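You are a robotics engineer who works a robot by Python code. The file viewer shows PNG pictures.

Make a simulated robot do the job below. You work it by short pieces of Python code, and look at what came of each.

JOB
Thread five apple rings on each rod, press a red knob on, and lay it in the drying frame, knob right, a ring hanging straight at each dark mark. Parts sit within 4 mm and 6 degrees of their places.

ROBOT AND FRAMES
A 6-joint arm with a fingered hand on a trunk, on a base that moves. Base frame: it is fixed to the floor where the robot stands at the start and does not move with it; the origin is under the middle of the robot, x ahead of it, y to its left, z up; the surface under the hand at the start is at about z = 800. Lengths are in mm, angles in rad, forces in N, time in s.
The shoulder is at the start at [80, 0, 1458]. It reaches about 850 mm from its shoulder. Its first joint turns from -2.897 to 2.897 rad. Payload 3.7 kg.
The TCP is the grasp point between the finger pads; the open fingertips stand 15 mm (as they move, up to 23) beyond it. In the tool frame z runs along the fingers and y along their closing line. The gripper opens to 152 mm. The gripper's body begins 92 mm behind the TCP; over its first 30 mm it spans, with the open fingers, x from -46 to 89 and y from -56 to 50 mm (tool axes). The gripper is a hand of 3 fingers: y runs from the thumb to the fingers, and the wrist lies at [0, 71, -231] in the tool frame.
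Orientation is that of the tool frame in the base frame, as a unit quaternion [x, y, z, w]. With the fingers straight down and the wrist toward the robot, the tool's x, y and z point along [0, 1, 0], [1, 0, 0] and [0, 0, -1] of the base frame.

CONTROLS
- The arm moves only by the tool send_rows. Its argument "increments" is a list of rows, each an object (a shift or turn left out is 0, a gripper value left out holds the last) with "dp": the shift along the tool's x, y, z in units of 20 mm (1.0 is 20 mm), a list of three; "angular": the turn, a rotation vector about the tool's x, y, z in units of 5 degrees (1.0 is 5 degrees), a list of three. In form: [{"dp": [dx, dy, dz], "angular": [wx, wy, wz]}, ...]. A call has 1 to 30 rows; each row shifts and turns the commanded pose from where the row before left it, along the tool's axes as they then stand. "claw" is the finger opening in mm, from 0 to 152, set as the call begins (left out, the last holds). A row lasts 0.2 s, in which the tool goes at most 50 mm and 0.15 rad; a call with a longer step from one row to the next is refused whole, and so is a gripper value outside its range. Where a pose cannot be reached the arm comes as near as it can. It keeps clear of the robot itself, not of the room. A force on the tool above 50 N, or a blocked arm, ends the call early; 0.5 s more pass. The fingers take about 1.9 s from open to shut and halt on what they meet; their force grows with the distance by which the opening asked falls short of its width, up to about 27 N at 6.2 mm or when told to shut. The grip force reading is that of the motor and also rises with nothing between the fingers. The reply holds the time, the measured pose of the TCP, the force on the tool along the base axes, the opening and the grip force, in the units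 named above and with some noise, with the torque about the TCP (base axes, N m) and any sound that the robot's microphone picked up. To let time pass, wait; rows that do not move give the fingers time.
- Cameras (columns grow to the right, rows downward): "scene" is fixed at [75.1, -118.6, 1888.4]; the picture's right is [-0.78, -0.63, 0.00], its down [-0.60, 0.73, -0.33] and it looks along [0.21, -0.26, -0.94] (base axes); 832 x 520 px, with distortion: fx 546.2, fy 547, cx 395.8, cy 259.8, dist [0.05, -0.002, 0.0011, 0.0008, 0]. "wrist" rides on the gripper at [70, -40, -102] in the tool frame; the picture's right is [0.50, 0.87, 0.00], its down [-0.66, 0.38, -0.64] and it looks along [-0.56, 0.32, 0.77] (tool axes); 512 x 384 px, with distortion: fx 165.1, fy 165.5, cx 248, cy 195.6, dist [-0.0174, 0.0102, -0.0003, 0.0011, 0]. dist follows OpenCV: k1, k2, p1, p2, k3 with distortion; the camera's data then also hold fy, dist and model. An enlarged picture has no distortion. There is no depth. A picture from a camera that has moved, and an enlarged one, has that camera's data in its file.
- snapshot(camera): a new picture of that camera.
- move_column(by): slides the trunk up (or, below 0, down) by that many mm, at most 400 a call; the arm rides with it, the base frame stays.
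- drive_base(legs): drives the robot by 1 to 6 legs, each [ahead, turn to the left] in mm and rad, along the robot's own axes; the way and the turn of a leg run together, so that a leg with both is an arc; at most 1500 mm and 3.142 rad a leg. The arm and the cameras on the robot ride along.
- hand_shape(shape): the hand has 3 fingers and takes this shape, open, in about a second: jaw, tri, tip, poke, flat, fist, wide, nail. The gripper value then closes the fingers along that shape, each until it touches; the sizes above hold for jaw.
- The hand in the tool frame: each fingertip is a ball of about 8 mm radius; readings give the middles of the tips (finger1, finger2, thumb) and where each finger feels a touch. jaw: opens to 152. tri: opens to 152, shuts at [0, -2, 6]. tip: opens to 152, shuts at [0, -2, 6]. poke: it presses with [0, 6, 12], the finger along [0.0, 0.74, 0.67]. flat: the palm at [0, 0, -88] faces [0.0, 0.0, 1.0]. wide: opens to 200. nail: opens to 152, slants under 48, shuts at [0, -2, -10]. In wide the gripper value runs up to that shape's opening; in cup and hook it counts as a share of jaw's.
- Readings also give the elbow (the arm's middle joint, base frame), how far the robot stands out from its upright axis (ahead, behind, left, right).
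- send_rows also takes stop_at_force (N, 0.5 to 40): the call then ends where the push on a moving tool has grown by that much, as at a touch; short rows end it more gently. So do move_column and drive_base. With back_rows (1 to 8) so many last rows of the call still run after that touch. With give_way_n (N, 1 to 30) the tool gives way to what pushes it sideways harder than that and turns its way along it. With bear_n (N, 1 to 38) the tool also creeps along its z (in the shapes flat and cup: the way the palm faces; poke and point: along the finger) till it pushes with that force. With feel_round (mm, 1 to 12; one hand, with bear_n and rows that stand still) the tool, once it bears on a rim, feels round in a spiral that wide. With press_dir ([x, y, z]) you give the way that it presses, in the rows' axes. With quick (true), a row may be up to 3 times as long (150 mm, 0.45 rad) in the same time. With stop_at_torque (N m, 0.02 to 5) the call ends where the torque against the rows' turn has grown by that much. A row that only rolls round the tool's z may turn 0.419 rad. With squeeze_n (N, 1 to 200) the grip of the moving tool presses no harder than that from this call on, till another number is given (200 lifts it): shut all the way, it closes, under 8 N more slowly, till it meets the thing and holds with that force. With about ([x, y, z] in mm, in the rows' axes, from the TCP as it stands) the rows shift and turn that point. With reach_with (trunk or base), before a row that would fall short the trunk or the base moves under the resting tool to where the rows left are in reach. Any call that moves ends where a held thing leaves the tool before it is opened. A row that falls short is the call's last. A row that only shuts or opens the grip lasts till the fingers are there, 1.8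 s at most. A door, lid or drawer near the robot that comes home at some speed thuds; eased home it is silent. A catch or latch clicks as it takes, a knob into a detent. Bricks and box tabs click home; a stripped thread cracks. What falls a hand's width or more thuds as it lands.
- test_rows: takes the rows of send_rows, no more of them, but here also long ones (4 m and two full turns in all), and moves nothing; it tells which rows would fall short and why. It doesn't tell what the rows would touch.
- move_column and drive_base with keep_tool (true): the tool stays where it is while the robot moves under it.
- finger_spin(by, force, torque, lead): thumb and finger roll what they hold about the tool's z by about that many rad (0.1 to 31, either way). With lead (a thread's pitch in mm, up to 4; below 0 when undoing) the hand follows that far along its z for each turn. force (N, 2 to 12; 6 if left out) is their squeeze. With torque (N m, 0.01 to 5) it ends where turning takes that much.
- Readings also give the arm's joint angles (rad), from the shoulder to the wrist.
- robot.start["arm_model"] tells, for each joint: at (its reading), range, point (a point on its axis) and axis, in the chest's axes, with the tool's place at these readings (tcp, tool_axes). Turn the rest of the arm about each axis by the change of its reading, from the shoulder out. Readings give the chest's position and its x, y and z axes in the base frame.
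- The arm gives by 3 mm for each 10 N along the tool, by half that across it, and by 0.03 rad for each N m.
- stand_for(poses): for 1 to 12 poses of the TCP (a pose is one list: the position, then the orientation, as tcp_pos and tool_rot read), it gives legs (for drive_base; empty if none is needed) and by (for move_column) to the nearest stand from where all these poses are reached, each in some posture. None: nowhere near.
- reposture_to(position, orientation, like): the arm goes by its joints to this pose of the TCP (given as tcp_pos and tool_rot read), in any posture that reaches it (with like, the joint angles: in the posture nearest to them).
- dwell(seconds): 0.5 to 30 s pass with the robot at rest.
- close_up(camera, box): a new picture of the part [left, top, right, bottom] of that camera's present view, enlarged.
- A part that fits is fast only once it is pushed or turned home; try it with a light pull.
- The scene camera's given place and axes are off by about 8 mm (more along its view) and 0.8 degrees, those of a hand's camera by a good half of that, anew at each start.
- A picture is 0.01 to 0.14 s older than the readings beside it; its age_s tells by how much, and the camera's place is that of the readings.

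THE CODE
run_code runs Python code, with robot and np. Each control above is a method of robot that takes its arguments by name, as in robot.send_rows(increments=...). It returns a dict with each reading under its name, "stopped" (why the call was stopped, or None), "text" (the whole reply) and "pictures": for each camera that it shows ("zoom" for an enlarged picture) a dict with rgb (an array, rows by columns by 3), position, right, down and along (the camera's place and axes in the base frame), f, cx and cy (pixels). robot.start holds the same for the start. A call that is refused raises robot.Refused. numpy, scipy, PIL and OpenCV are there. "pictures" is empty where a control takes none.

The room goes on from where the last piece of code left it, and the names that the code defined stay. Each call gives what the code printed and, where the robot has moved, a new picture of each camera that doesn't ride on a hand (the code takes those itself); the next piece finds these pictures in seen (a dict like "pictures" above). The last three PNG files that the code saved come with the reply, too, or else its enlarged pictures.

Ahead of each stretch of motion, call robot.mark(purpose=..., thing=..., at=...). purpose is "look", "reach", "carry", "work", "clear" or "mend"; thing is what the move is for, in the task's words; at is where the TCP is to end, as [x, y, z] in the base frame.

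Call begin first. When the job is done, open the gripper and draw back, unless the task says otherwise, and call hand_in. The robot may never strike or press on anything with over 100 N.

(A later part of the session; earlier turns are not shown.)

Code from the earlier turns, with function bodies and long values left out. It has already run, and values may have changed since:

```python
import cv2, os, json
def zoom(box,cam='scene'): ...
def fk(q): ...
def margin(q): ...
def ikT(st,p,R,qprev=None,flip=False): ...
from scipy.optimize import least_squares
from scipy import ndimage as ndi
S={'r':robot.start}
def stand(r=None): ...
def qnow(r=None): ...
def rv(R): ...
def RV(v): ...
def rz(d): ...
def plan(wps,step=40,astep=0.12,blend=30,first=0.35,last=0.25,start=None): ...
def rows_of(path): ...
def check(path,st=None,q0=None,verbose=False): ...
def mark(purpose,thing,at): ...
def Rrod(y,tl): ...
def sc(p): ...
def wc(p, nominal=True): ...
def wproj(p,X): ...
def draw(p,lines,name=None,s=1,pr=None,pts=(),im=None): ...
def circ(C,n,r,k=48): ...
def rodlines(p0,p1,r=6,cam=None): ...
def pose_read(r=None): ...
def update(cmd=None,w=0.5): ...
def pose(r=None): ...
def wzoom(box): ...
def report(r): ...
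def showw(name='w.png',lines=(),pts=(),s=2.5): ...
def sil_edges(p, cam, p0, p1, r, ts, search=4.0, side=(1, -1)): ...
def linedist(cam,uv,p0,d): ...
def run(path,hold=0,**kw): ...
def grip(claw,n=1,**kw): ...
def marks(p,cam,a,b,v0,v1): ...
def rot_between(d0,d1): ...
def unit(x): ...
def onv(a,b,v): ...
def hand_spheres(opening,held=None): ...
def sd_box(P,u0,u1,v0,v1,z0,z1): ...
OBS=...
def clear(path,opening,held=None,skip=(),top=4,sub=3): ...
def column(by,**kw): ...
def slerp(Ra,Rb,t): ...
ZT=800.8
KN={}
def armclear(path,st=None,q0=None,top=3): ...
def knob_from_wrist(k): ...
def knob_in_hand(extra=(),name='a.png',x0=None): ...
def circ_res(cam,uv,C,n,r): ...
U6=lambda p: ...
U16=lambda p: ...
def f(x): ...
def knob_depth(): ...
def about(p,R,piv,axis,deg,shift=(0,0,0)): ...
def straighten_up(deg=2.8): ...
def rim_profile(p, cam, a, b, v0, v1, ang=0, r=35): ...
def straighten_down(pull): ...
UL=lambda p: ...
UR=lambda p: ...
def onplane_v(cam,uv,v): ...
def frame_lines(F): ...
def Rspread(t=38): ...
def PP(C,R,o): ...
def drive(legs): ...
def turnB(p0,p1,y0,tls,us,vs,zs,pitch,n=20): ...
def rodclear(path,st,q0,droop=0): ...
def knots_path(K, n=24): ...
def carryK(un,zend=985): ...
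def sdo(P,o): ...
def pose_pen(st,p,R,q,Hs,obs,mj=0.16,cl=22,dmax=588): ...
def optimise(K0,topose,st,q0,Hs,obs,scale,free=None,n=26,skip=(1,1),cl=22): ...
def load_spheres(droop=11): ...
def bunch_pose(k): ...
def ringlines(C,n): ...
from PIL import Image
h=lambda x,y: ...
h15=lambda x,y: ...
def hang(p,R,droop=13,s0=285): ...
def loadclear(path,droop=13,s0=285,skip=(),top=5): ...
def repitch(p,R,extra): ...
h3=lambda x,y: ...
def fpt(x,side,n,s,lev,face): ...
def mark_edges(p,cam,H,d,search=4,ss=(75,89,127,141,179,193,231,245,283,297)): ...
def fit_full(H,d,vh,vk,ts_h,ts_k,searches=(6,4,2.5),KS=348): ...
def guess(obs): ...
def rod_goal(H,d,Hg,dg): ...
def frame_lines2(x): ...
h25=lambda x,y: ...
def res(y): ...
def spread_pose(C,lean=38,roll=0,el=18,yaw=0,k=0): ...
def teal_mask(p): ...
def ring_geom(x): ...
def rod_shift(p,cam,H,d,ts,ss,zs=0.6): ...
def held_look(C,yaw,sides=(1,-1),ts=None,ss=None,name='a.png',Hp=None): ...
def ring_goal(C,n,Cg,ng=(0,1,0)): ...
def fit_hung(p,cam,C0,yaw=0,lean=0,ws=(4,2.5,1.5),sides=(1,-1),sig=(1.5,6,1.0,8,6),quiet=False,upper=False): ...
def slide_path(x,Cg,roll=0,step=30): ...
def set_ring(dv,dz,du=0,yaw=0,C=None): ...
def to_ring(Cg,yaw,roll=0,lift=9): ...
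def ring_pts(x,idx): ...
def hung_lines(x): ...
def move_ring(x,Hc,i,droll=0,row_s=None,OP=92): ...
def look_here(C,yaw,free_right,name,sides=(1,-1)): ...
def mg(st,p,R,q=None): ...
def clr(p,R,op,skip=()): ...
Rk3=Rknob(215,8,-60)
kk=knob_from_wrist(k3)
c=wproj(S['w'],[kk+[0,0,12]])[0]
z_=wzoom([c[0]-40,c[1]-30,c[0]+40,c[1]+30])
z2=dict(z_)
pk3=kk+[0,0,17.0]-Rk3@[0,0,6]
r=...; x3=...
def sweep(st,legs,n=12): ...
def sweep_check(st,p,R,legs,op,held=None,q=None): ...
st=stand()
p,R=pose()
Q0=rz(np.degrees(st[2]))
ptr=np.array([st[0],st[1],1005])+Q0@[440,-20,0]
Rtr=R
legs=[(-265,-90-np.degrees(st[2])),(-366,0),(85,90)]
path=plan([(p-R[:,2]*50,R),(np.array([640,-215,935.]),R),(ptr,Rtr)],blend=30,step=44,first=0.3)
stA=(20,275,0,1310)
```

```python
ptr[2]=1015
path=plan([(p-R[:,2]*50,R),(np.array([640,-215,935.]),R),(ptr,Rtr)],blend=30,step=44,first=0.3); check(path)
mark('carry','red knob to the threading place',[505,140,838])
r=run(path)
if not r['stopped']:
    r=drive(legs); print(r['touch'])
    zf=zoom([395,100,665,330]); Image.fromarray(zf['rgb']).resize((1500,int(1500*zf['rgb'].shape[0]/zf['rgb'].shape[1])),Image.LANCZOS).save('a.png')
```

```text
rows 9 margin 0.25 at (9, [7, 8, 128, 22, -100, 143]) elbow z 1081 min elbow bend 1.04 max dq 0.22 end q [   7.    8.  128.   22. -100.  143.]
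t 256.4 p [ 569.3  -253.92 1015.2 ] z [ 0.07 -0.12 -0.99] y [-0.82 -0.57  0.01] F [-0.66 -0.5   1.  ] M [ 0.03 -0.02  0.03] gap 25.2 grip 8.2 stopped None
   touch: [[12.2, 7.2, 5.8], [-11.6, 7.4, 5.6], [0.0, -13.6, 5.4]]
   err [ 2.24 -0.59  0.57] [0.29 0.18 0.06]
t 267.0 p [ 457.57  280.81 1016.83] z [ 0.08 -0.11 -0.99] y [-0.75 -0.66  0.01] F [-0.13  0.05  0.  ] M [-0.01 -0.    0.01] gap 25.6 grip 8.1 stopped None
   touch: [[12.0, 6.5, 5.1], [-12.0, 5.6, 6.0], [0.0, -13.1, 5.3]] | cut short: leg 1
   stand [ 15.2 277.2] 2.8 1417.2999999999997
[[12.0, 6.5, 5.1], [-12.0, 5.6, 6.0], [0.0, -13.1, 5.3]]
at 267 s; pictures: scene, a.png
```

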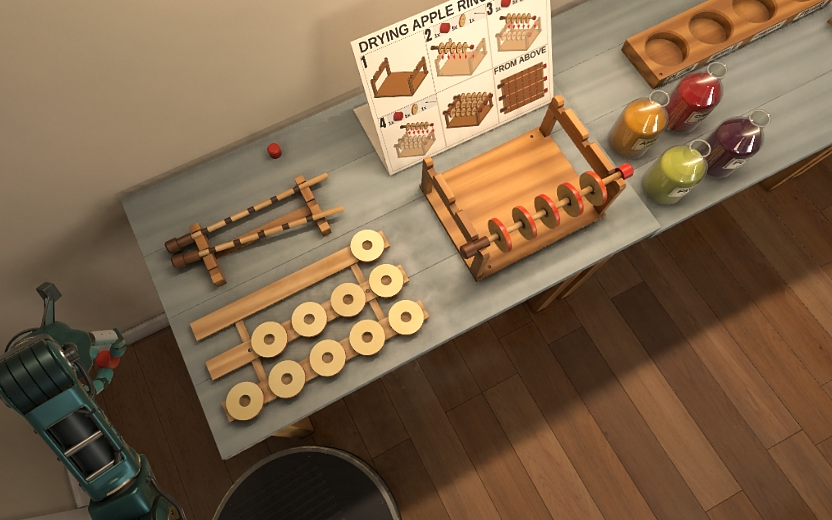

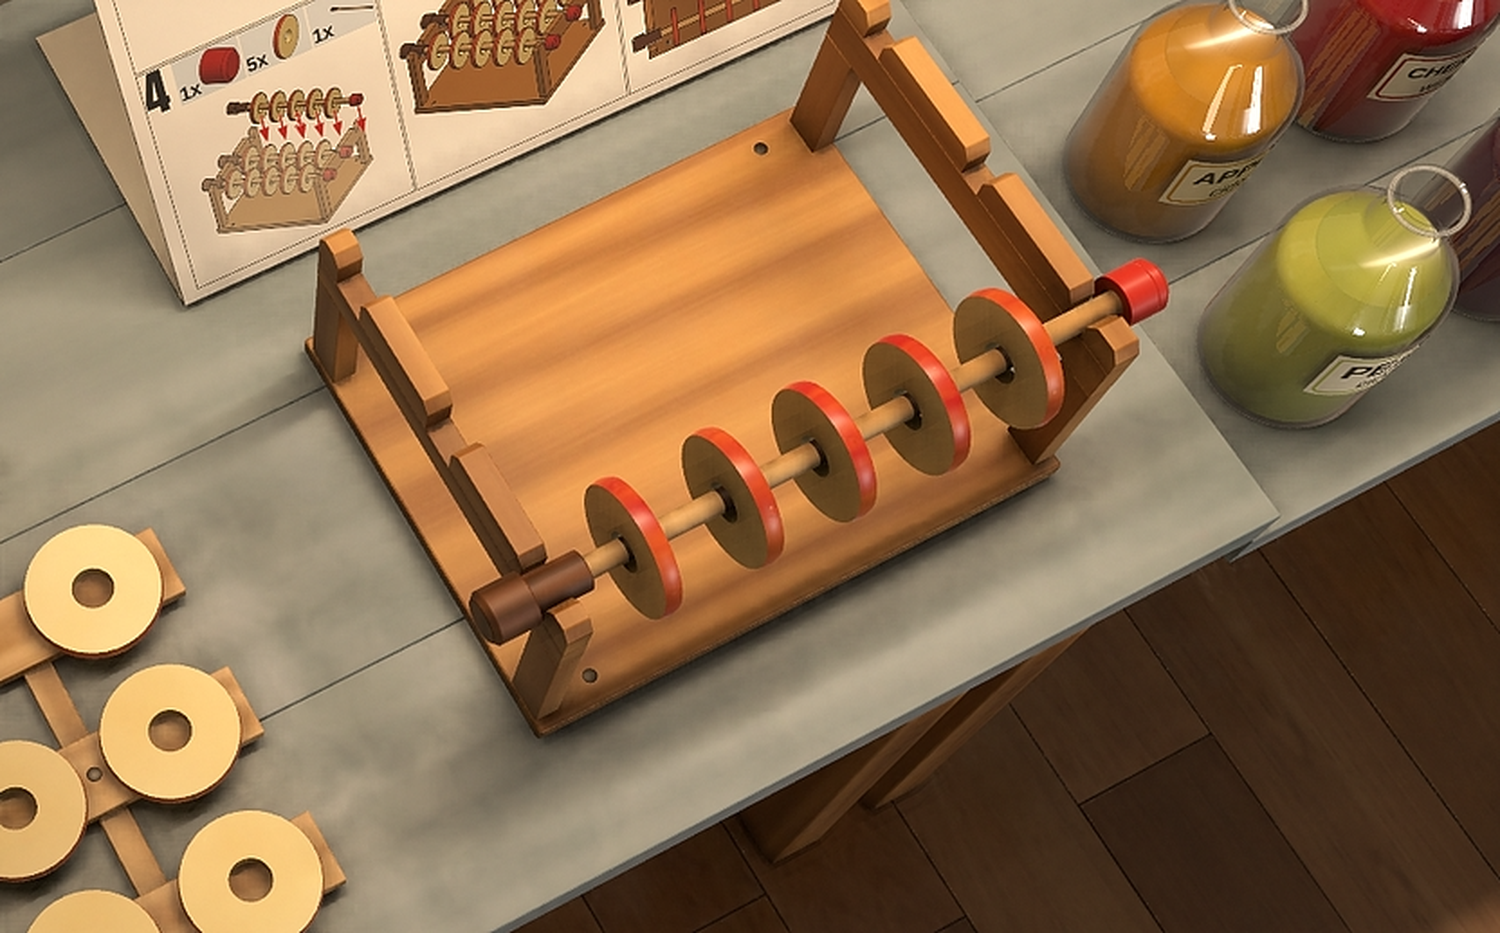

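```python
print(r['text'])
za=zoom([450,205,530,275]); zb=zoom([575,150,655,215]); zc_=zoom([490,50,565,125])
ims=[cv2.resize(z_['rgb'],(760,int(760*z_['rgb'].shape[0]/z_['rgb'].shape[1])),interpolation=cv2.INTER_CUBIC) for z_ in (za,zb)]
hh=min(i.shape[0] for i in ims); Image.fromarray(np.hstack([i[:hh] for i in ims])).save('a.png')
Image.fromarray(zc_['rgb']).resize((zc_['rgb'].shape[1]*2,zc_['rgb'].shape[0]*2),Image.LANCZOS).save('b.png')
zs_=zoom([160,260,300,350]); s2=OBS['slat2']; draw(zs_,[[[s2[1],0,813.8],[s2[1],190,813.8],[s2[2],190,813.8],[s2[2],0,813.8]],circ([505,140,813.8],[0,0,1],14)],'c.png',1.5)
```

```text
clock: 267.0
tcp_pos: [532.0, 77.1, 1016.6]
tool_rot: [0.806, -0.588, 0.05, 0.044]
ft_force: [-0.1, 0.1, 0.0]
wrist_torque: [-0.01, 0.0, 0.01]
finger_gap: 25.6
grasp_force: 8.1
shape: jaw
fingertips: [[16.7, 9.3, 5.5], [-17.1, 10.3, 5.5], [0.4, -18.1, 4.6]]
touch: [[12.0, 6.5, 5.1], [-12.0, 5.6, 6.0], [0.0, -13.1, 5.3]]
joint angles: [0.129, 0.145, 0.0, 2.222, 0.4, -1.759, 2.496]
elbow: [273.4, 182.1, 1083.5]
trunk travel left (down, up): [-776.0, 64.0]
robot x, y, heading: [124.4, 252.1, -0.361]
stands out: [537.0, 268.0, 304.0, 304.0]
chest position: [123.5, 248.6, 1417.3]
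chest axes: [[0.9366, -0.3505, 0.0001], [0.3505, 0.9366, 0.0001], [-0.0001, 0.0, 1.0]]
cut short: leg 1
at 267 s; pictures: a.png, b.png, c.png
```

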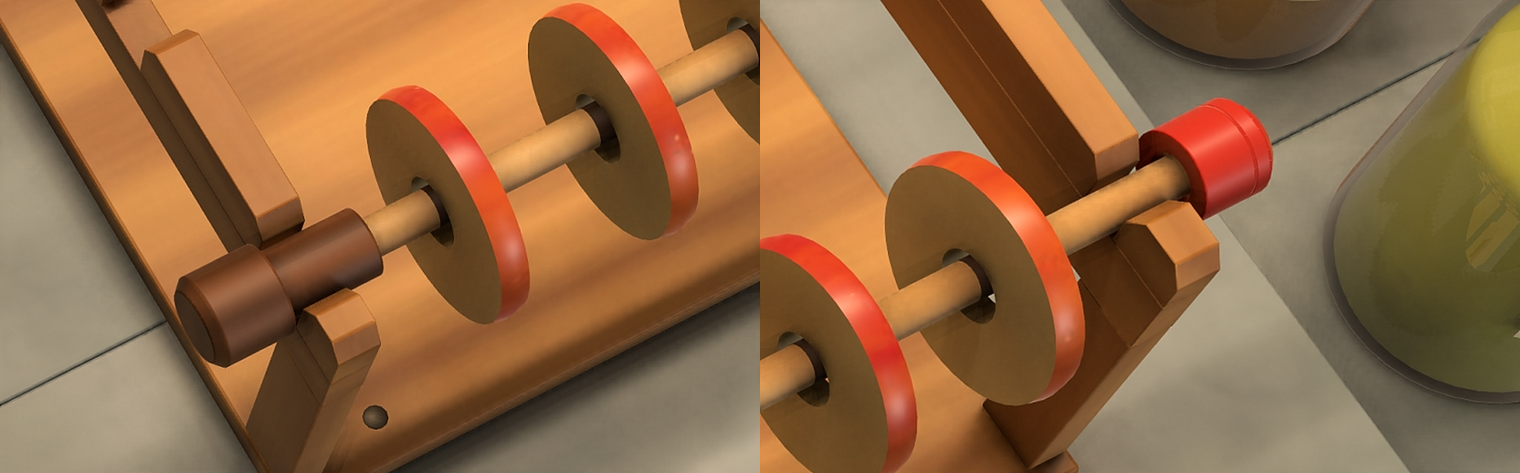

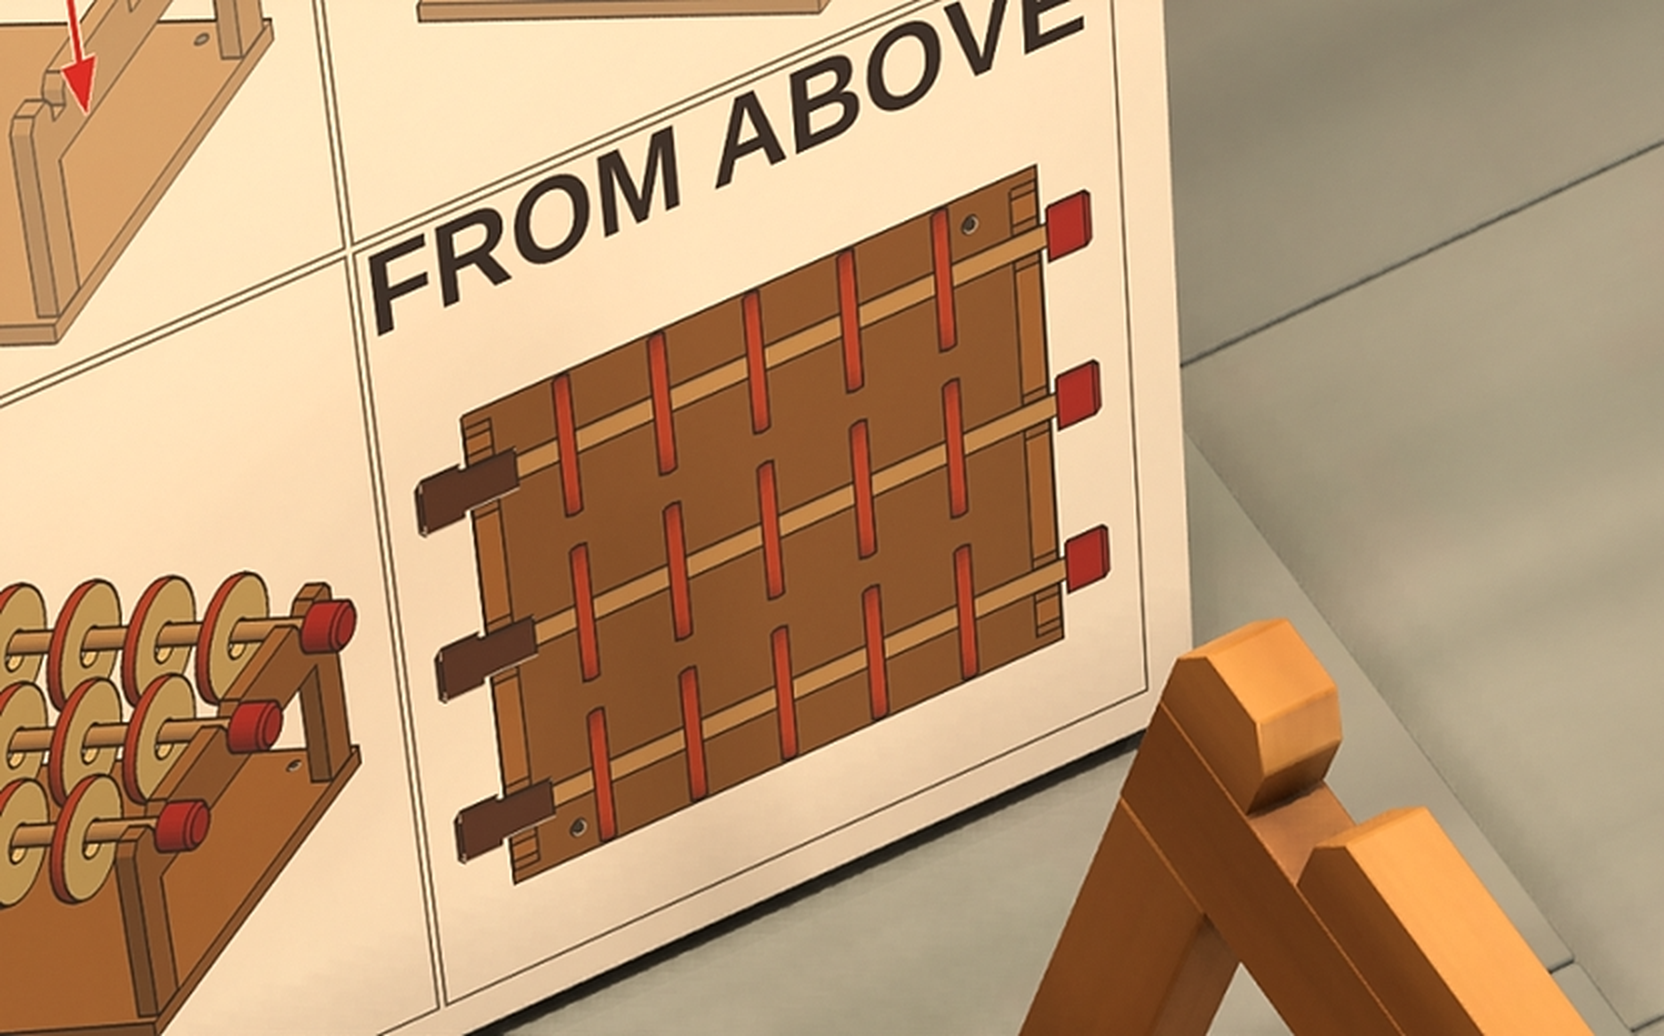

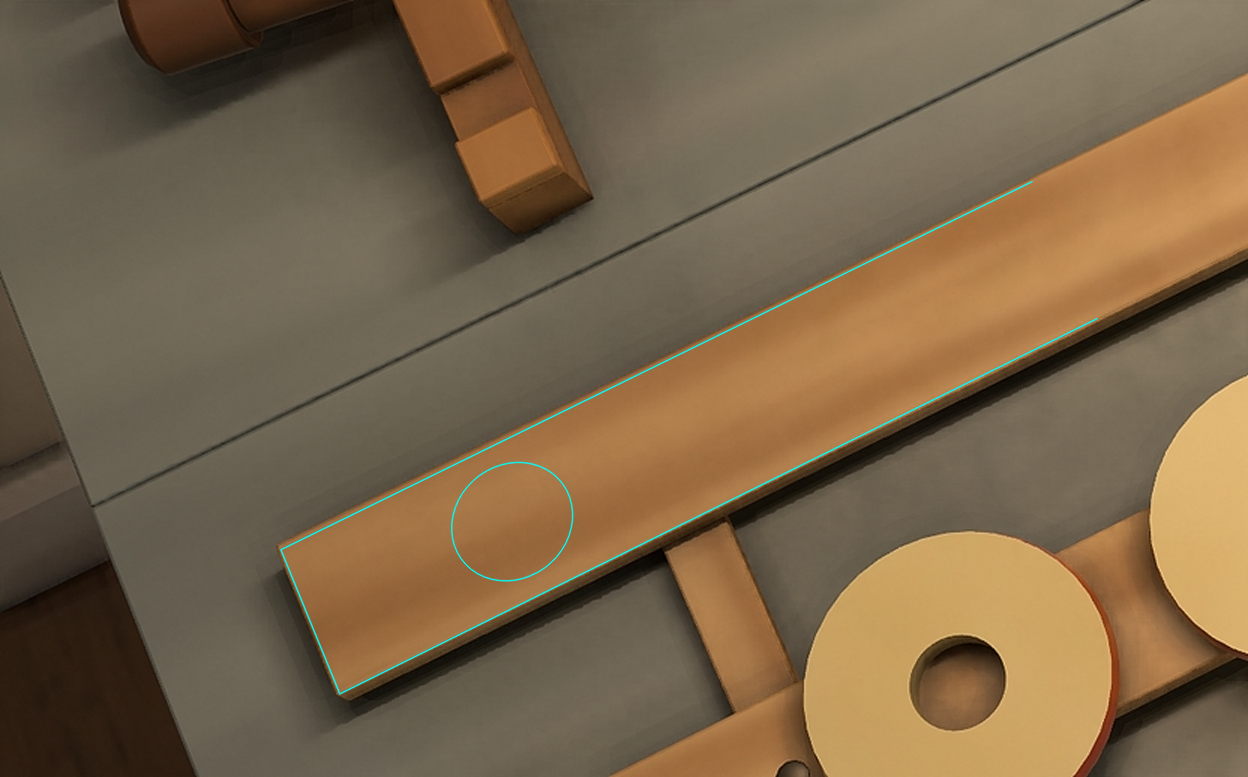

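```python
img=zc_['rgb']; src=np.array([[460,415],[1036,164],[1064,638],[514,885]],np.float32); src=(src+0.5)/2-0.5
Wd,Hd_=1560,1200; dst=np.array([[200,50],[200+1230,50],[200+1230,50+1000],[200,50+1000]],np.float32)
Hm_=cv2.getPerspectiveTransform(src,dst); rect=cv2.warpPerspective(img,Hm_,(1640,1100),flags=cv2.INTER_CUBIC); Image.fromarray(rect).save('a.png')
def edges(y0,y1):
    c=rect[y0:y1].astype(float).mean(0); g=ndi.gaussian_filter1d(c.sum(1),1.5); d2=ndi.gaussian_filter1d(c.sum(1),2.0,order=2)
    return [i for i in range(5,len(g)-5) if d2[i]==d2[i-5:i+6].max() and d2[i]>1.5]
for y0,y1 in ((440,470),(630,660),(280,310),(790,820),(500,512),(535,565)): print(y0,edges(y0,y1))
```

```text
440 [11, 27, 41, 188, 201, 258, 392, 426, 593, 629, 796, 830, 997, 1033, 1201, 1236, 1370, 1413, 1427, 1442, 1595, 1608, 1623]
630 [11, 27, 41, 188, 202, 258, 391, 426, 593, 629, 796, 830, 998, 1034, 1201, 1223, 1236, 1370, 1427, 1443, 1593, 1608, 1622]
280 [11, 27, 41, 188, 201, 258, 392, 426, 593, 629, 796, 830, 998, 1033, 1201, 1236, 1358, 1370, 1427, 1442, 1595, 1608, 1622]
790 [11, 27, 41, 188, 202, 259, 391, 427, 593, 629, 796, 830, 998, 1034, 1201, 1214, 1235, 1369, 1413, 1427, 1442, 1594, 1608, 1622]
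500 [10, 27, 41, 96, 109, 183, 203, 259, 296, 379, 392, 426, 593, 629, 796, 830, 997, 1011, 1033, 1189, 1200, 1235, 1370, 1427, 1445, 1525, 1536, 1593, 1608, 1621]
535 [11, 27, 40, 78, 92, 104, 300, 314, 378, 392, 426, 439, 593, 628, 641, 782, 796, 830, 984, 998, 1033, 1188, 1201, 1235, 1249, 1431, 1444, 1458, 1525, 1537, 1552, 1594, 1608, 1623]
at 267 s; pictures: a.png
```

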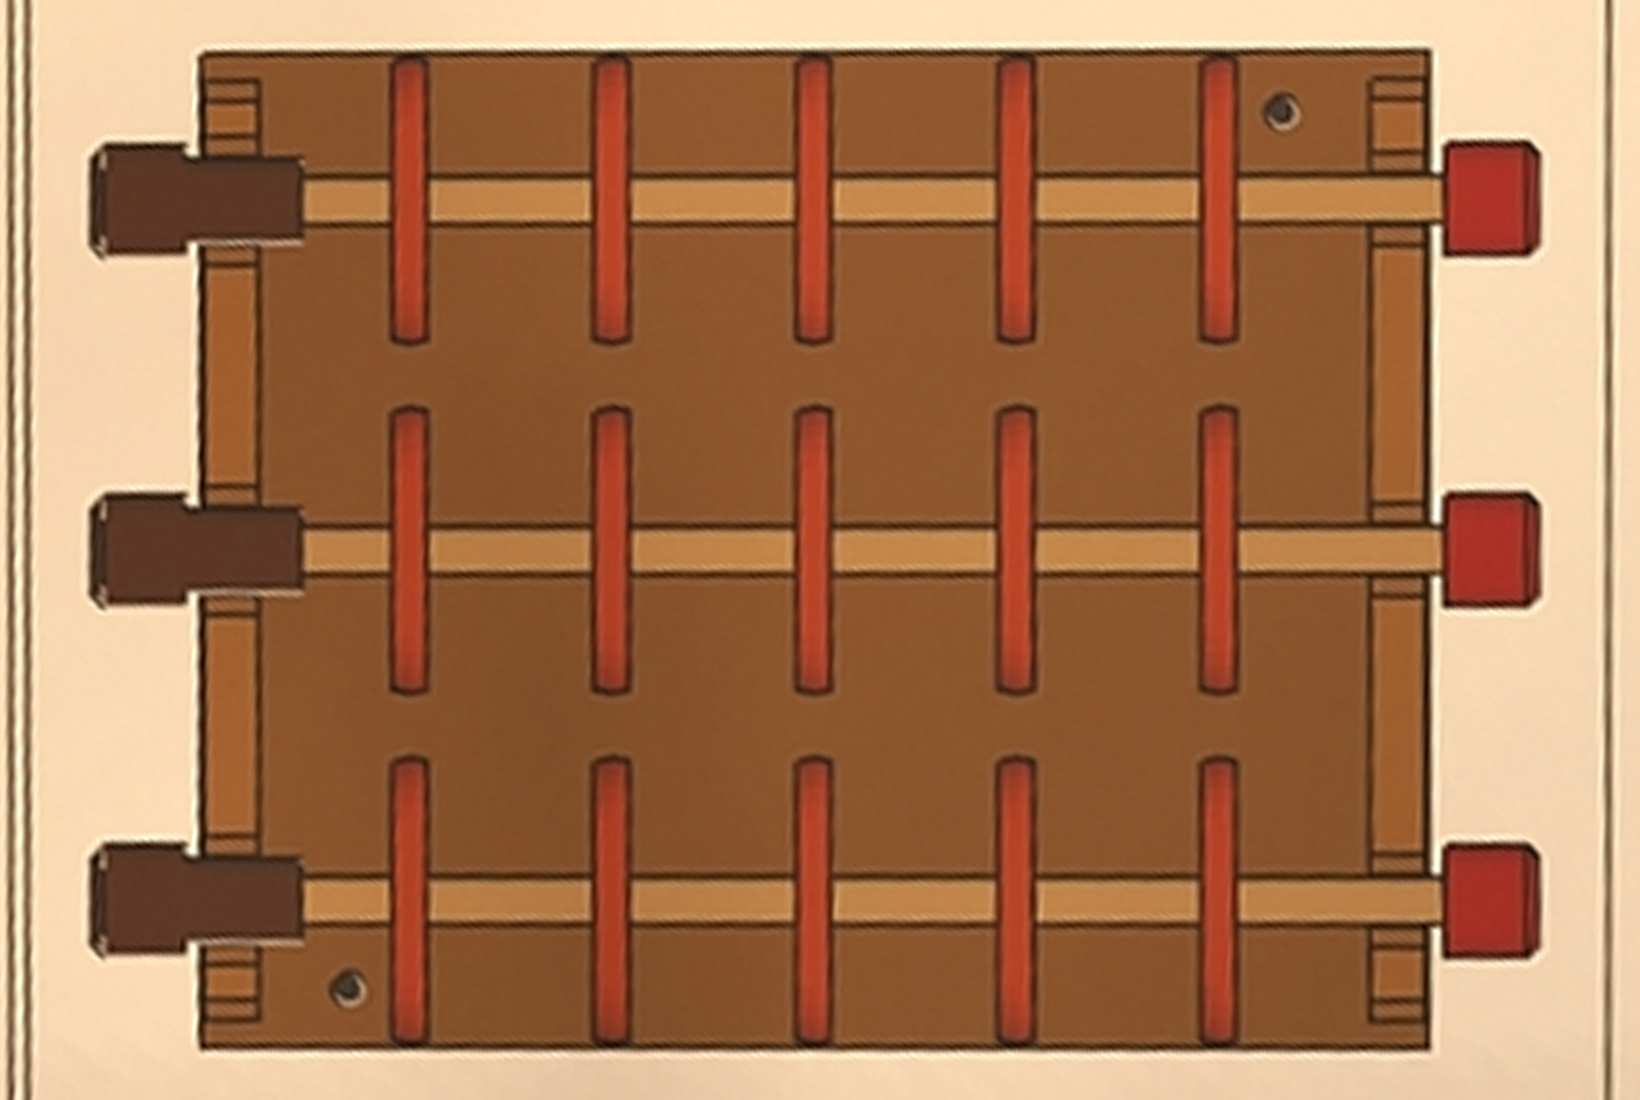

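```python
OBS.pop('col',None)
KP=np.array([505.3,135,813.8])
mark('carry','red knob to the threading place',KP+[0,0,23])
r=column(-104)
Zs=zoom([60,320,160,400]); x3=knob_in_hand(extra=(Zs,),x0=x3)
p,R=pose(); n=RV([x3[3],x3[4],0])[:,2]; m=x3[:3]+12.15*n
Rp_=rot_between(R@n,np.array([0,0,-1.]))@R; pp_=KP+[0,0,0.3]-Rp_@m
path=plan([(pp_+[-3,10,32],Rp_),(pp_+[0,0,8],Rp_)],blend=20,step=36,first=0.4,last=0.2); check(path); clear(path,26,'knob'); armclear(path)
```

```text
t 268.8 p [457.8  280.6  912.95] z [ 0.08 -0.11 -0.99] y [-0.75 -0.66  0.01] F [-0.28  0.64  0.  ] M [0.01 0.03 0.01] gap 25.8 grip 8.2 stopped None
   touch: [[11.9, 6.7, 4.1], [-11.6, 5.7, 6.5], [-0.4, -13.5, 5.2]]
   stand [  15.62  278.22    0.05 1311.2 ]
  knob in hand: centre [ 0.31  0.04 10.77] tilt [-2.11 -9.62] [468, 213] inl 0.44
rows 8 margin 0.26 at (1, [9, 8, 126, 24, -100, 141]) elbow z 979 min elbow bend 1.78 max dq 0.08 end q [ 30.  13. 102.  35. -89. 116.]
  clear [('slat2', (6.2, 7, 22)), ('table', (19.2, 7, 22)), ('slat1', (35.5, 7, 7)), ('barL', (55.1, 7, 12))]
  arm [('ring0', (126, 8, 3)), ('table', (128, 5, 2)), ('slat0', (136, 8, 3))]
at 269 s; pictures: scene, a.png
```

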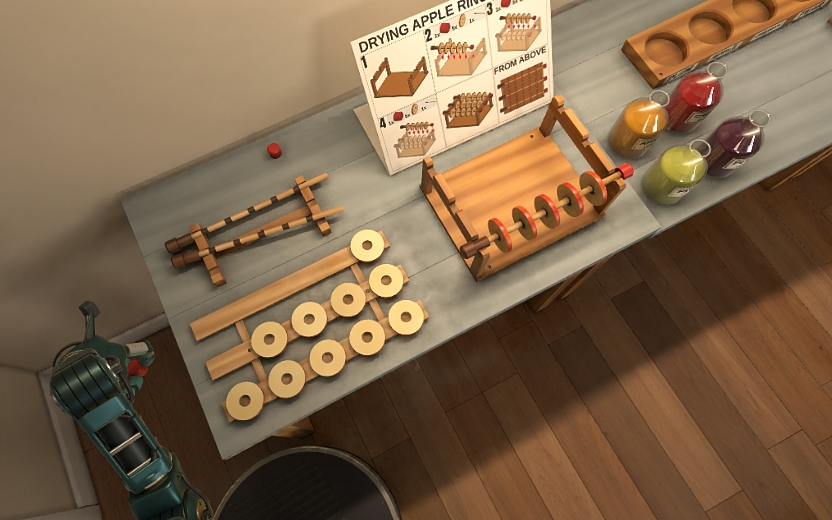

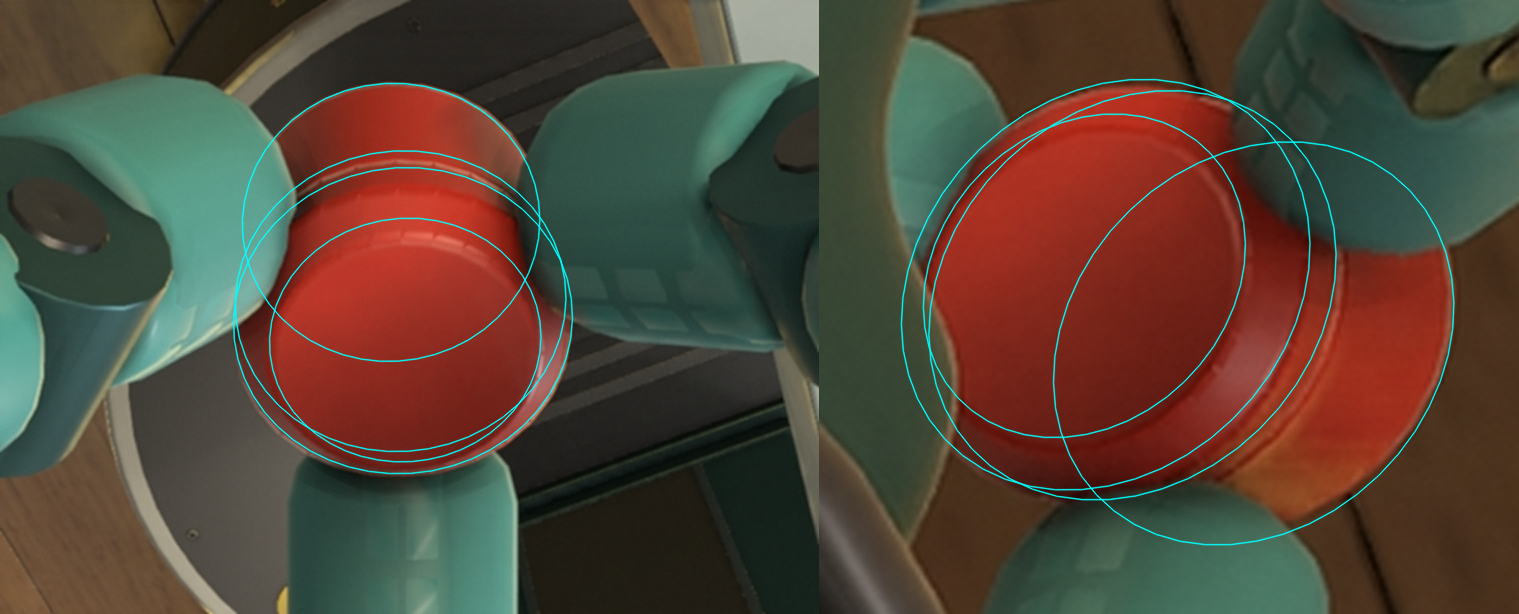

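```python
x3=np.array([-0.3,0.6,11.0,np.radians(-1),np.radians(-8.2)])
n=RV([x3[3],x3[4],0])[:,2]; m=x3[:3]+12.15*n
Rp_=rot_between(R@n,np.array([0,0,-1.]))@R; pp_=KP-Rp_@m
path=plan([(pp_+[-3,10,32],Rp_),(pp_+[0,0,6],Rp_)],blend=20,step=36,first=0.4,last=0.2)
mark('carry','red knob onto the rear slat',pp_); r=run(path)
r=run(plan([(pp_+[0,0,-1.5],Rp_)],step=2.5,first=1,last=0.6),hold=2,stop_at_force=2.5); showw(s=2)
```

```text
t 270.9 p [504.8  136.15 842.49] z [ 0.11 -0.1  -0.99] y [-0.76 -0.66 -0.02] F [-0.7  -0.41 -0.6 ] M [-0.02  0.    0.  ] gap 25.5 grip 8.1 stopped None
   touch: [[12.1, 7.3, 5.0], [-11.7, 5.7, 6.1], [0.5, -13.9, 4.5]]
   err [ 0.06 -0.24 -1.13] [-0.1   0.07 -0.08]
t 272.4 p [504.72 136.63 837.31] z [ 0.1  -0.1  -0.99] y [-0.76 -0.66 -0.02] F [-0.58  0.08  0.2 ] M [0.02 0.02 0.01] gap 25.9 grip 8.0 stopped stopped in row 5: the force on the tool changed by as much as was asked; the commanded pose now lies on the row's line, as far along as the tool got
   touch: [[11.8, 6.5, 4.8], [-12.0, 6.3, 5.2], [0.2, -13.9, 4.8]] | stopped in row 5: the force on the tool changed by as much as was asked; the commanded pose now lies on the row's line, as far along as the tool got
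   err [-0.05  0.4   1.92] [-0.06  0.1  -0.08]
at 272 s; pictures: scene, w.png
```

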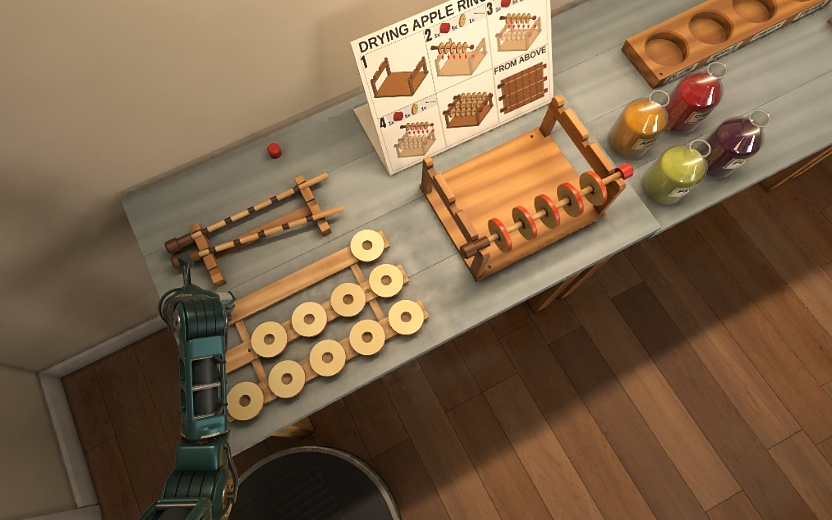

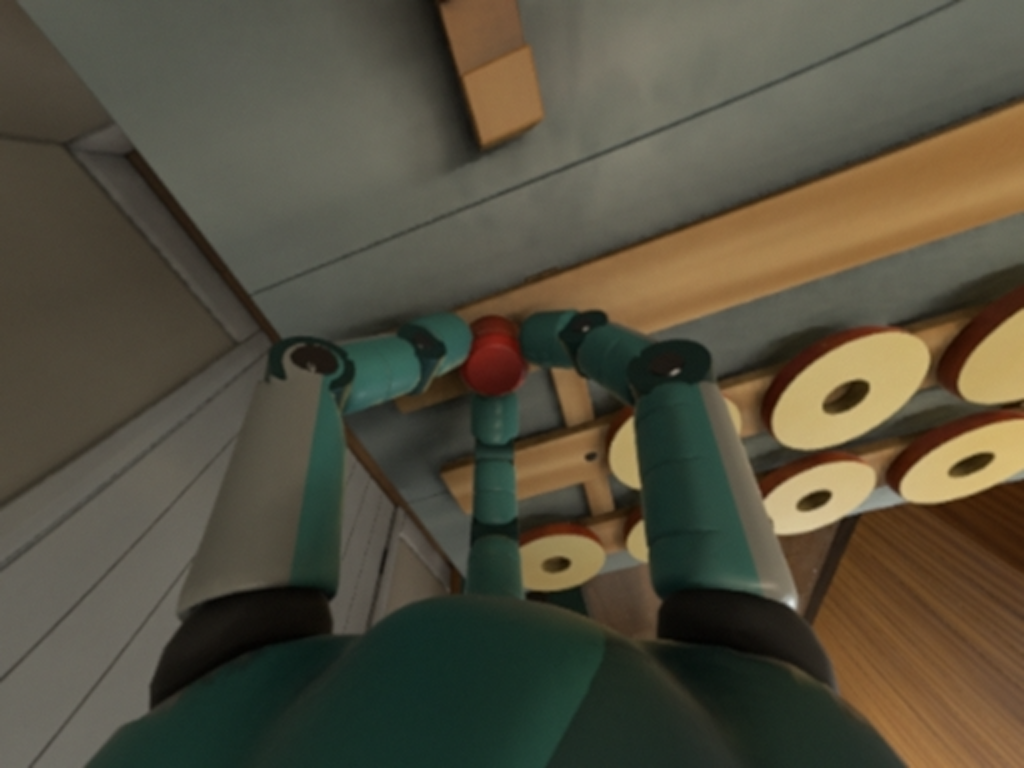

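```python
z=zoom([150,155,370,292]); cz=sc(z)
a_=np.array([654.5,171,826.5]); b_=np.array([593.5,-188,837.8]); d=unit(b_-a_)
for se in (4,2):
    E=sil_edges(z,cz,a_,b_,6,np.r_[92:124:3,144:176:3,196:228:3,248:280:3,325:355:3],se)
    f=lambda y:(linedist(cz,E,a_+[y[0],0,0],unit(b_+[y[1],0,0]-a_-[y[0],0,0]))-6)/0.2
    s=least_squares(f,[0,0],loss='cauchy'); a_=a_+[s.x[0],0,0]; b_=b_+[s.x[1],0,0]
mk_=marks(z,cz,a_,b_,-140,110); print(a_,b_,mk_)
d2=unit(b_-a_); vm=[m_[0] for m_ in mk_]; M2=onv(a_,b_,min(vm,key=lambda v_:abs(v_-39))); H2=M2-d2*134; print(M2,H2,d2)
def rod_grip(M,d,tl,o=(0,-4.7,4.3)):
    y=np.degrees(np.arctan2(d[0],-d[1])); R=Rrod(y,tl); R=rot_between(R[:,0],-d)@R; return PP(M,R,o)
pg,Rg=rod_grip(M2,d2,35); print(pg,Rg.round(2))
OBS['k3']=('c',KP,KP+[0,0,24.3],14); OBS['strip']=('b',629,659,-125,95,800.8,809)
OBS['rod2']=('c',H2,H2+d2*364,6); OBS['h2']=('c',H2,H2+d2*54,14)
p,R=pose(); ph=pg-Rg[:,2]*36
Rm1=Rrod(120,6); Rm2=Rrod(50,28)
wp=[(p+[0,0,36],R),(np.array([545,110,895.]),rz(-50)@R),(np.array([580,85,893.]),Rrod(95,12)),(np.array([600,60,882.]),Rrod(35,33)),(ph,Rg)]
path=plan(wp,blend=20,step=40,astep=0.145,last=0.25); check(path,verbose=True); clear(path,42); armclear(path)
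```

```text
[654.93 171.   826.5 ] [ 597.54 -188.    837.8 ] [(-115.0, 13.7), (-63.6, 13.8), (-12.3, 13.7), (39.1, 13.7), (90.4, 13.7)]
[633.84  39.1  830.65] [654.99 171.36 826.49] [-0.16 -0.99  0.03]
[635.24  39.07 836.87] [[ 0.16  0.81  0.56]
 [ 0.99 -0.11 -0.12]
 [-0.03  0.57 -0.82]]
0 [505. 137. 837.] [ 30.  14. 100.  34. -89. 116.] [202. 228. 990.]
1 [505. 137. 851.] [ 30.  15. 102.  35. -92. 118.] [205. 226. 991.]
2 [506. 135. 874.] [ 30.  17. 105.  34. -94. 122.] [212. 223. 994.]
3 [513. 131. 878.] [ 28.  17. 105.  29. -91. 130.] [216. 225. 995.]
4 [520. 127. 881.] [ 27.  18. 105.  24. -88. 137.] [220. 226. 997.]
5 [526. 122. 885.] [ 25.  18. 105.  18. -85. 145.] [226. 228. 999.]
6 [533. 118. 888.] [ 24.  20. 103.  12. -83. 153.] [ 233.  229. 1002.]
7 [539. 114. 892.] [ 23.  21. 102.   6. -82. 161.] [ 242.  230. 1006.]
8 [545. 110. 895.] [ 21.  23. 100.  -0. -81. 169.] [ 251.  230. 1010.]
9 [549. 107. 895.] [ 21.  25.  97.  -5. -82. 177.] [ 261.  228. 1015.]
10 [553. 104. 895.] [ 21.  26.  94.  -9. -82. 184.] [ 270.  226. 1021.]
11 [556. 102. 894.] [ 20.  28.  91. -13. -83. 192.] [ 279.  224. 1028.]
12 [560.  99. 894.] [ 20.  30.  88. -16. -85. 200.] [ 289.  221. 1035.]
13 [564.  97. 894.] [ 21.  32.  84. -19. -87. 207.] [ 298.  217. 1042.]
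14 [567.  94. 894.] [ 21.  35.  81. -21. -88. 214.] [ 307.  213. 1050.]
15 [571.  91. 894.] [ 21.  37.  77. -23. -90. 222.] [ 315.  208. 1059.]
16 [575.  89. 893.] [ 22.  39.  73. -24. -93. 229.] [ 324.  203. 1068.]
17 [578.  86. 893.] [ 23.  41.  69. -25. -95. 236.] [ 331.  198. 1077.]
18 [581.  83. 892.] [ 24.  43.  66. -25. -96. 243.] [ 336.  191. 1084.]
19 [584.  80. 891.] [ 25.  43.  64. -23. -98. 250.] [ 336.  184. 1088.]
20 [587.  77. 889.] [  26.   44.   62.  -21. -100.  257.] [ 336.  177. 1090.]
21 [589.  74. 888.] [  28.   44.   61.  -19. -101.  263.] [ 334.  171. 1091.]
22 [592.  70. 887.] [  29.   44.   61.  -16. -103.  270.] [ 332.  166. 1092.]
23 [594.  67. 885.] [  30.   44.   60.  -13. -104.  277.] [ 328.  161. 1091.]
24 [597.  64. 884.] [  31.   44.   60.  -11. -105.  284.] [ 324.  157. 1089.]
25 [599.  61. 882.] [  33.   43.   61.   -7. -107.  292.] [ 320.  154. 1086.]
26 [602.  58. 880.] [  33.   42.   63.   -6. -108.  300.] [ 315.  157. 1080.]
27 [605.  55. 877.] [  32.   40.   65.   -6. -109.  309.] [ 311.  161. 1074.]
28 [608.  51. 874.] [  31.   39.   66.   -5. -109.  317.] [ 309.  166. 1069.]
29 [610.  48. 871.] [  31.   38.   67.   -4. -109.  327.] [ 307.  171. 1066.]
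30 [613.  46. 869.] [  30.   38.   67.   -4. -109.  334.] [ 307.  174. 1064.]
31 [614.  44. 867.] [  29.   38.   67.   -4. -109.  340.] [ 307.  177. 1063.]
32 [615.  43. 866.] [  29.   38.   67.   -3. -109.  342.] [ 308.  178. 1063.]
rows 32 margin -2.97 at (32, [29, 38, 67, -3, -109, 342]) elbow z 990 min elbow bend 1.05 max dq 0.16 end q [  29.   38.   67.   -3. -109.  342.]
  clear [('k3', (4.3, 0, 0)), ('slat2', (6.3, 0, 6)), ('table', (17.3, 0, 6)), ('rod2', (23.8, 31, 6))]
  arm [('ring0', (125, 0, 3)), ('table', (129, 0, 2)), ('slat0', (135, 0, 3))]
at 272 s; pictures: 456_zoom.png
```

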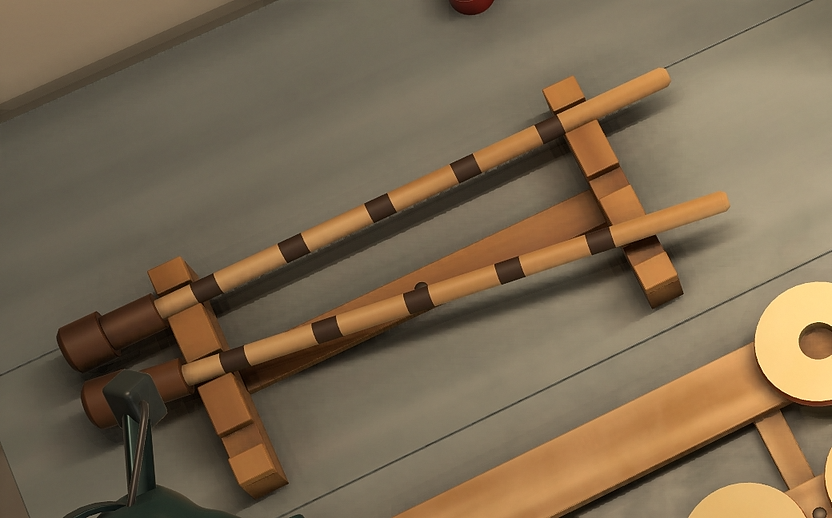

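```python
best=None
for t1 in (10,18,26):
  for t2 in (24,32,38):
    wp=[(p+[0,0,34],R),(np.array([555,112,886.]),Rrod(265,t1)),(np.array([598,72,882.]),Rrod(312,t2)),(ph,Rg)]
    path=plan(wp,blend=20,step=40,astep=0.145,last=0.25); q=qnow(); mm=9
    for p_,R_ in path:
        q=ikT(stand(),p_,R_,q); mm=min(mm,margin(q))
    if best is None or mm-0.005*len(path)>best[0]: best=(mm-0.005*len(path),t1,t2,path)
path=best[3]; print(best[:3]); check(path); clear(path,42); armclear(path); t=robot.test_rows(increments=rows_of(path))['text']; print(t[:100])
if t.startswith('every'):
    mark('clear','red knob on the slat',p+[0,0,34]); grip(40)
    mark('reach','second rod',pg); r=run(path,hold=1)
    wz=wzoom([100,110,400,335]); cw=wc(wz)
    Hw=rod_shift(wz,cw,H2,d2,np.r_[92:124:3,144:176:3,196:228:3],(75,89,127,141,179,193),zs=0.5)
    draw(wz,rodlines(Hw+d2*54,Hw+d2*364,6,cw),'a.png',2.5)
```

```text
(np.float64(-0.12197897672755877), 26, 38)
rows 20 margin -0.02 at (10, [19, 35, 78, 10, -116, 66]) elbow z 990 min elbow bend 1.17 max dq 0.18 end q [  29.   38.   67.   -3. -109.  -18.]
  clear [('k3', (4.3, 0, 0)), ('slat2', (6.3, 0, 6)), ('table', (17.3, 0, 6)), ('barL', (19.7, 15, 13))]
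  arm [('ring0', (125, 0, 3)), ('table', (129, 0, 2)), ('slat0', (135, 0, 3))]
every row is in reach
fingertips at the last pose, as now bent (base frame): [[601.0, -195.0, 868.0]
t 273.6 p [504.75 136.49 837.23] z [ 0.1  -0.1  -0.99] y [-0.75 -0.66 -0.01] F [ 0.13 -0.05 -0.9 ] M [0.02 0.01 0.  ] gap 40.3 grip 0.0 stopped None
   mean force: [-0.04, 0.04, 0.31]
   tips [[23.8, 13.7, 6.2], [-23.5, 14.0, 4.5], [0.4, -28.4, 5.5]]
t 276.1 p [598.08  63.72 872.25] z [ 0.07 -0.48 -0.87] y [ 0.09 -0.87  0.48] F [0.33 0.25 0.1 ] M [ 0.02  0.04 -0.02] gap 41.6 grip 0.0 stopped None
   out of reach, approached as far as the arm can: row 10 (row 10: joint 5 at its end (1 is at the shoulder); short by 5.0 mm and 0.087 rad)
   err [-48.34  58.52  16.88] [  6.73   2.27 -74.31]
  rod end [653.1 171.6 826.5] n 2 0 inl 0.8
at 276 s; pictures: scene, a.png
```

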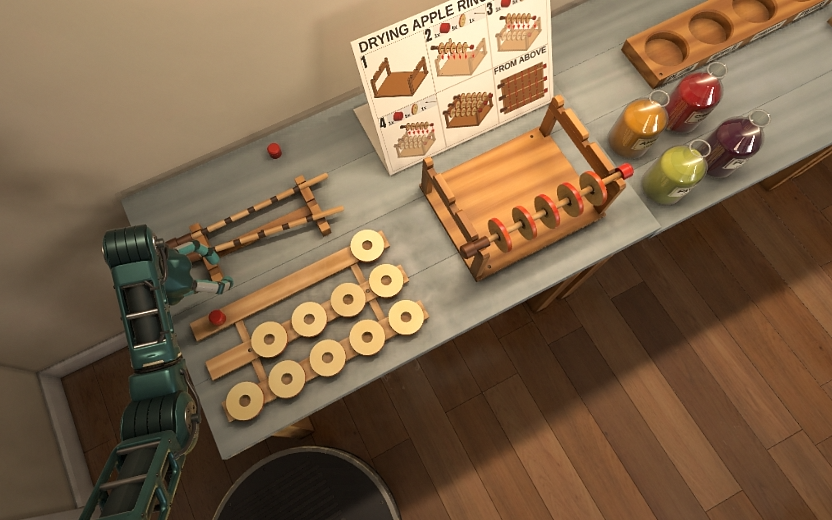

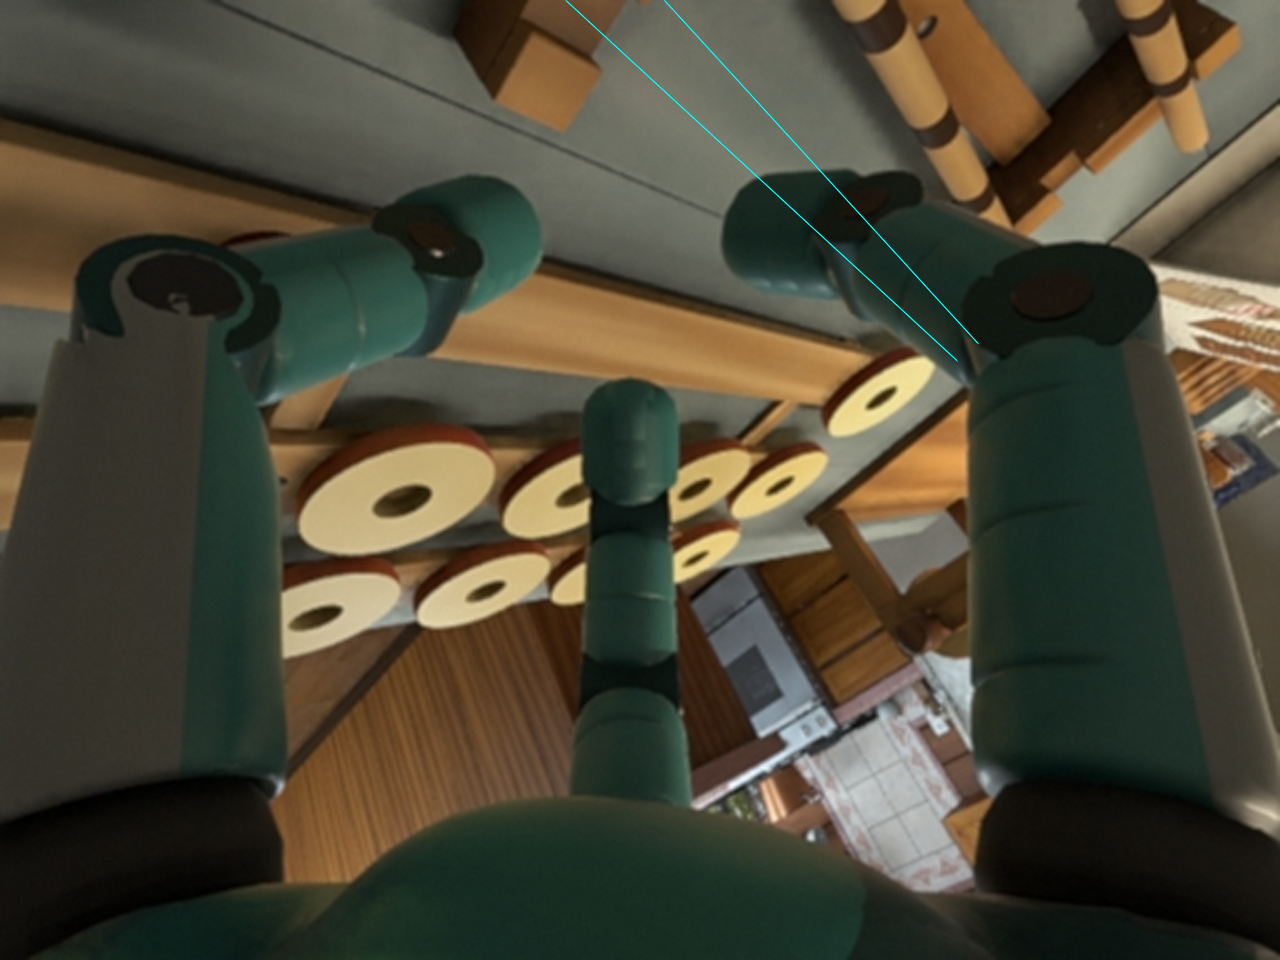

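```python
def run(path,hold=0,**kw):
    rows=rows_of(path)+[{'dp':[0,0,0]}]*hold
    for i in range(0,len(rows),30):
        r=robot.send_rows(increments=rows[i:i+30],**kw); S['r']=r
        if not r['stopped'] and 'out of reach' in r['text']: r['stopped']='short'
        if r['stopped']: break
    S['n']=1 if r['stopped'] else S['n']+1
    m,Rm=update(None if r['stopped'] else path[-1],max(1/S['n'],0.35)); report(r)
    print('   err',m-path[-1][0],np.degrees(rv(Rm@path[-1][1].T)))
    return r
S['n']=1; update(); p,R=pose(); print(p,np.degrees(qnow()).round())
def minmargin(path,st=None,q=None,skip=1):
    st=st or stand(); q=qnow() if q is None else q; mm=9
    for i,(p_,R_) in enumerate(path):
        q=ikT(st,p_,R_,q)
        if q is None: return -9
        if i>=skip: mm=min(mm,margin(q))
    return mm
def lean(R,deg,bear=-20): return RV(np.array([np.sin(np.radians(bear)),-np.cos(np.radians(bear)),0])*np.radians(deg))@R
best=None
for l1 in (8,14,20):
  for l2 in (5,10,15):
    wp=[(p+[18,-18,-2],lean(slerp(R,Rg,0.25),l1)),(p+[36,-48,-8],lean(slerp(R,Rg,0.65),l2)),(ph,Rg)]
    path=plan(wp,blend=15,step=40,astep=0.145,last=0.25); mm=minmargin(path,skip=2)
    if best is None or min(mm,0.1)-0.01*len(path)>best[0]: best=(min(mm,0.1)-0.01*len(path),l1,l2,path)
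path=best[3]; print(best[:3]); check(path,verbose=True); clear(path,42); armclear(path)
```

```text
[566.66 101.75 883.23] [  19.   35.   77.   12. -115.   72.]
(np.float64(-0.09458233613671452), 20, 15)
0 [567. 102. 883.] [  19.   35.   78.   12. -115.   72.] [ 311.  221. 1052.]
1 [568. 100. 883.] [  19.   33.   80.   11. -114.   70.] [ 305.  223. 1046.]
2 [572.  96. 883.] [  19.   31.   84.    9. -112.   65.] [ 292.  227. 1035.]
3 [577.  91. 882.] [  19.   27.   89.    8. -108.   58.] [ 272.  231. 1022.]
4 [583.  86. 881.] [  20.   23.   93.    7. -103.   51.] [ 252.  234. 1010.]
5 [588.  79. 880.] [  21.   22.   93.    6. -102.   42.] [ 245.  232. 1007.]
6 [593.  70. 879.] [  23.   22.   92.    5. -103.   32.] [ 248.  226. 1009.]
7 [598.  62. 877.] [  24.   24.   89.    4. -103.   23.] [ 252.  220. 1013.]
8 [602.  54. 875.] [  26.   25.   87.    2. -103.   13.] [ 257.  213. 1017.]
9 [606.  51. 873.] [  27.   28.   83.    2. -106.    4.] [ 269.  204. 1026.]
10 [609.  48. 870.] [  28.   31.   78.    0. -108.   -4.] [ 283.  194. 1038.]
11 [612.  46. 868.] [  29.   34.   73.   -1. -109.  -11.] [ 295.  185. 1050.]
12 [614.  44. 867.] [  29.   37.   69.   -3. -109.  -16.] [ 304.  180. 1058.]
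13 [615.  43. 866.] [  29.   38.   67.   -3. -109.  -18.] [ 308.  178. 1063.]
rows 13 margin 0.01 at (1, [19, 33, 80, 11, -114, 70]) elbow z 1007 min elbow bend 1.17 max dq 0.17 end q [  29.   38.   67.   -3. -109.  -18.]
  clear [('barL', (12.0, 6, 13)), ('rod2', (23.8, 12, 6)), ('k3', (25.6, 6, 15)), ('table', (34.5, 12, 12))]
  arm [('ring0', (134, 6, 2)), ('table', (138, 5, 2)), ('slat0', (141, 5, 2))]
at 276 s; pictures: none, as the robot has not moved
```

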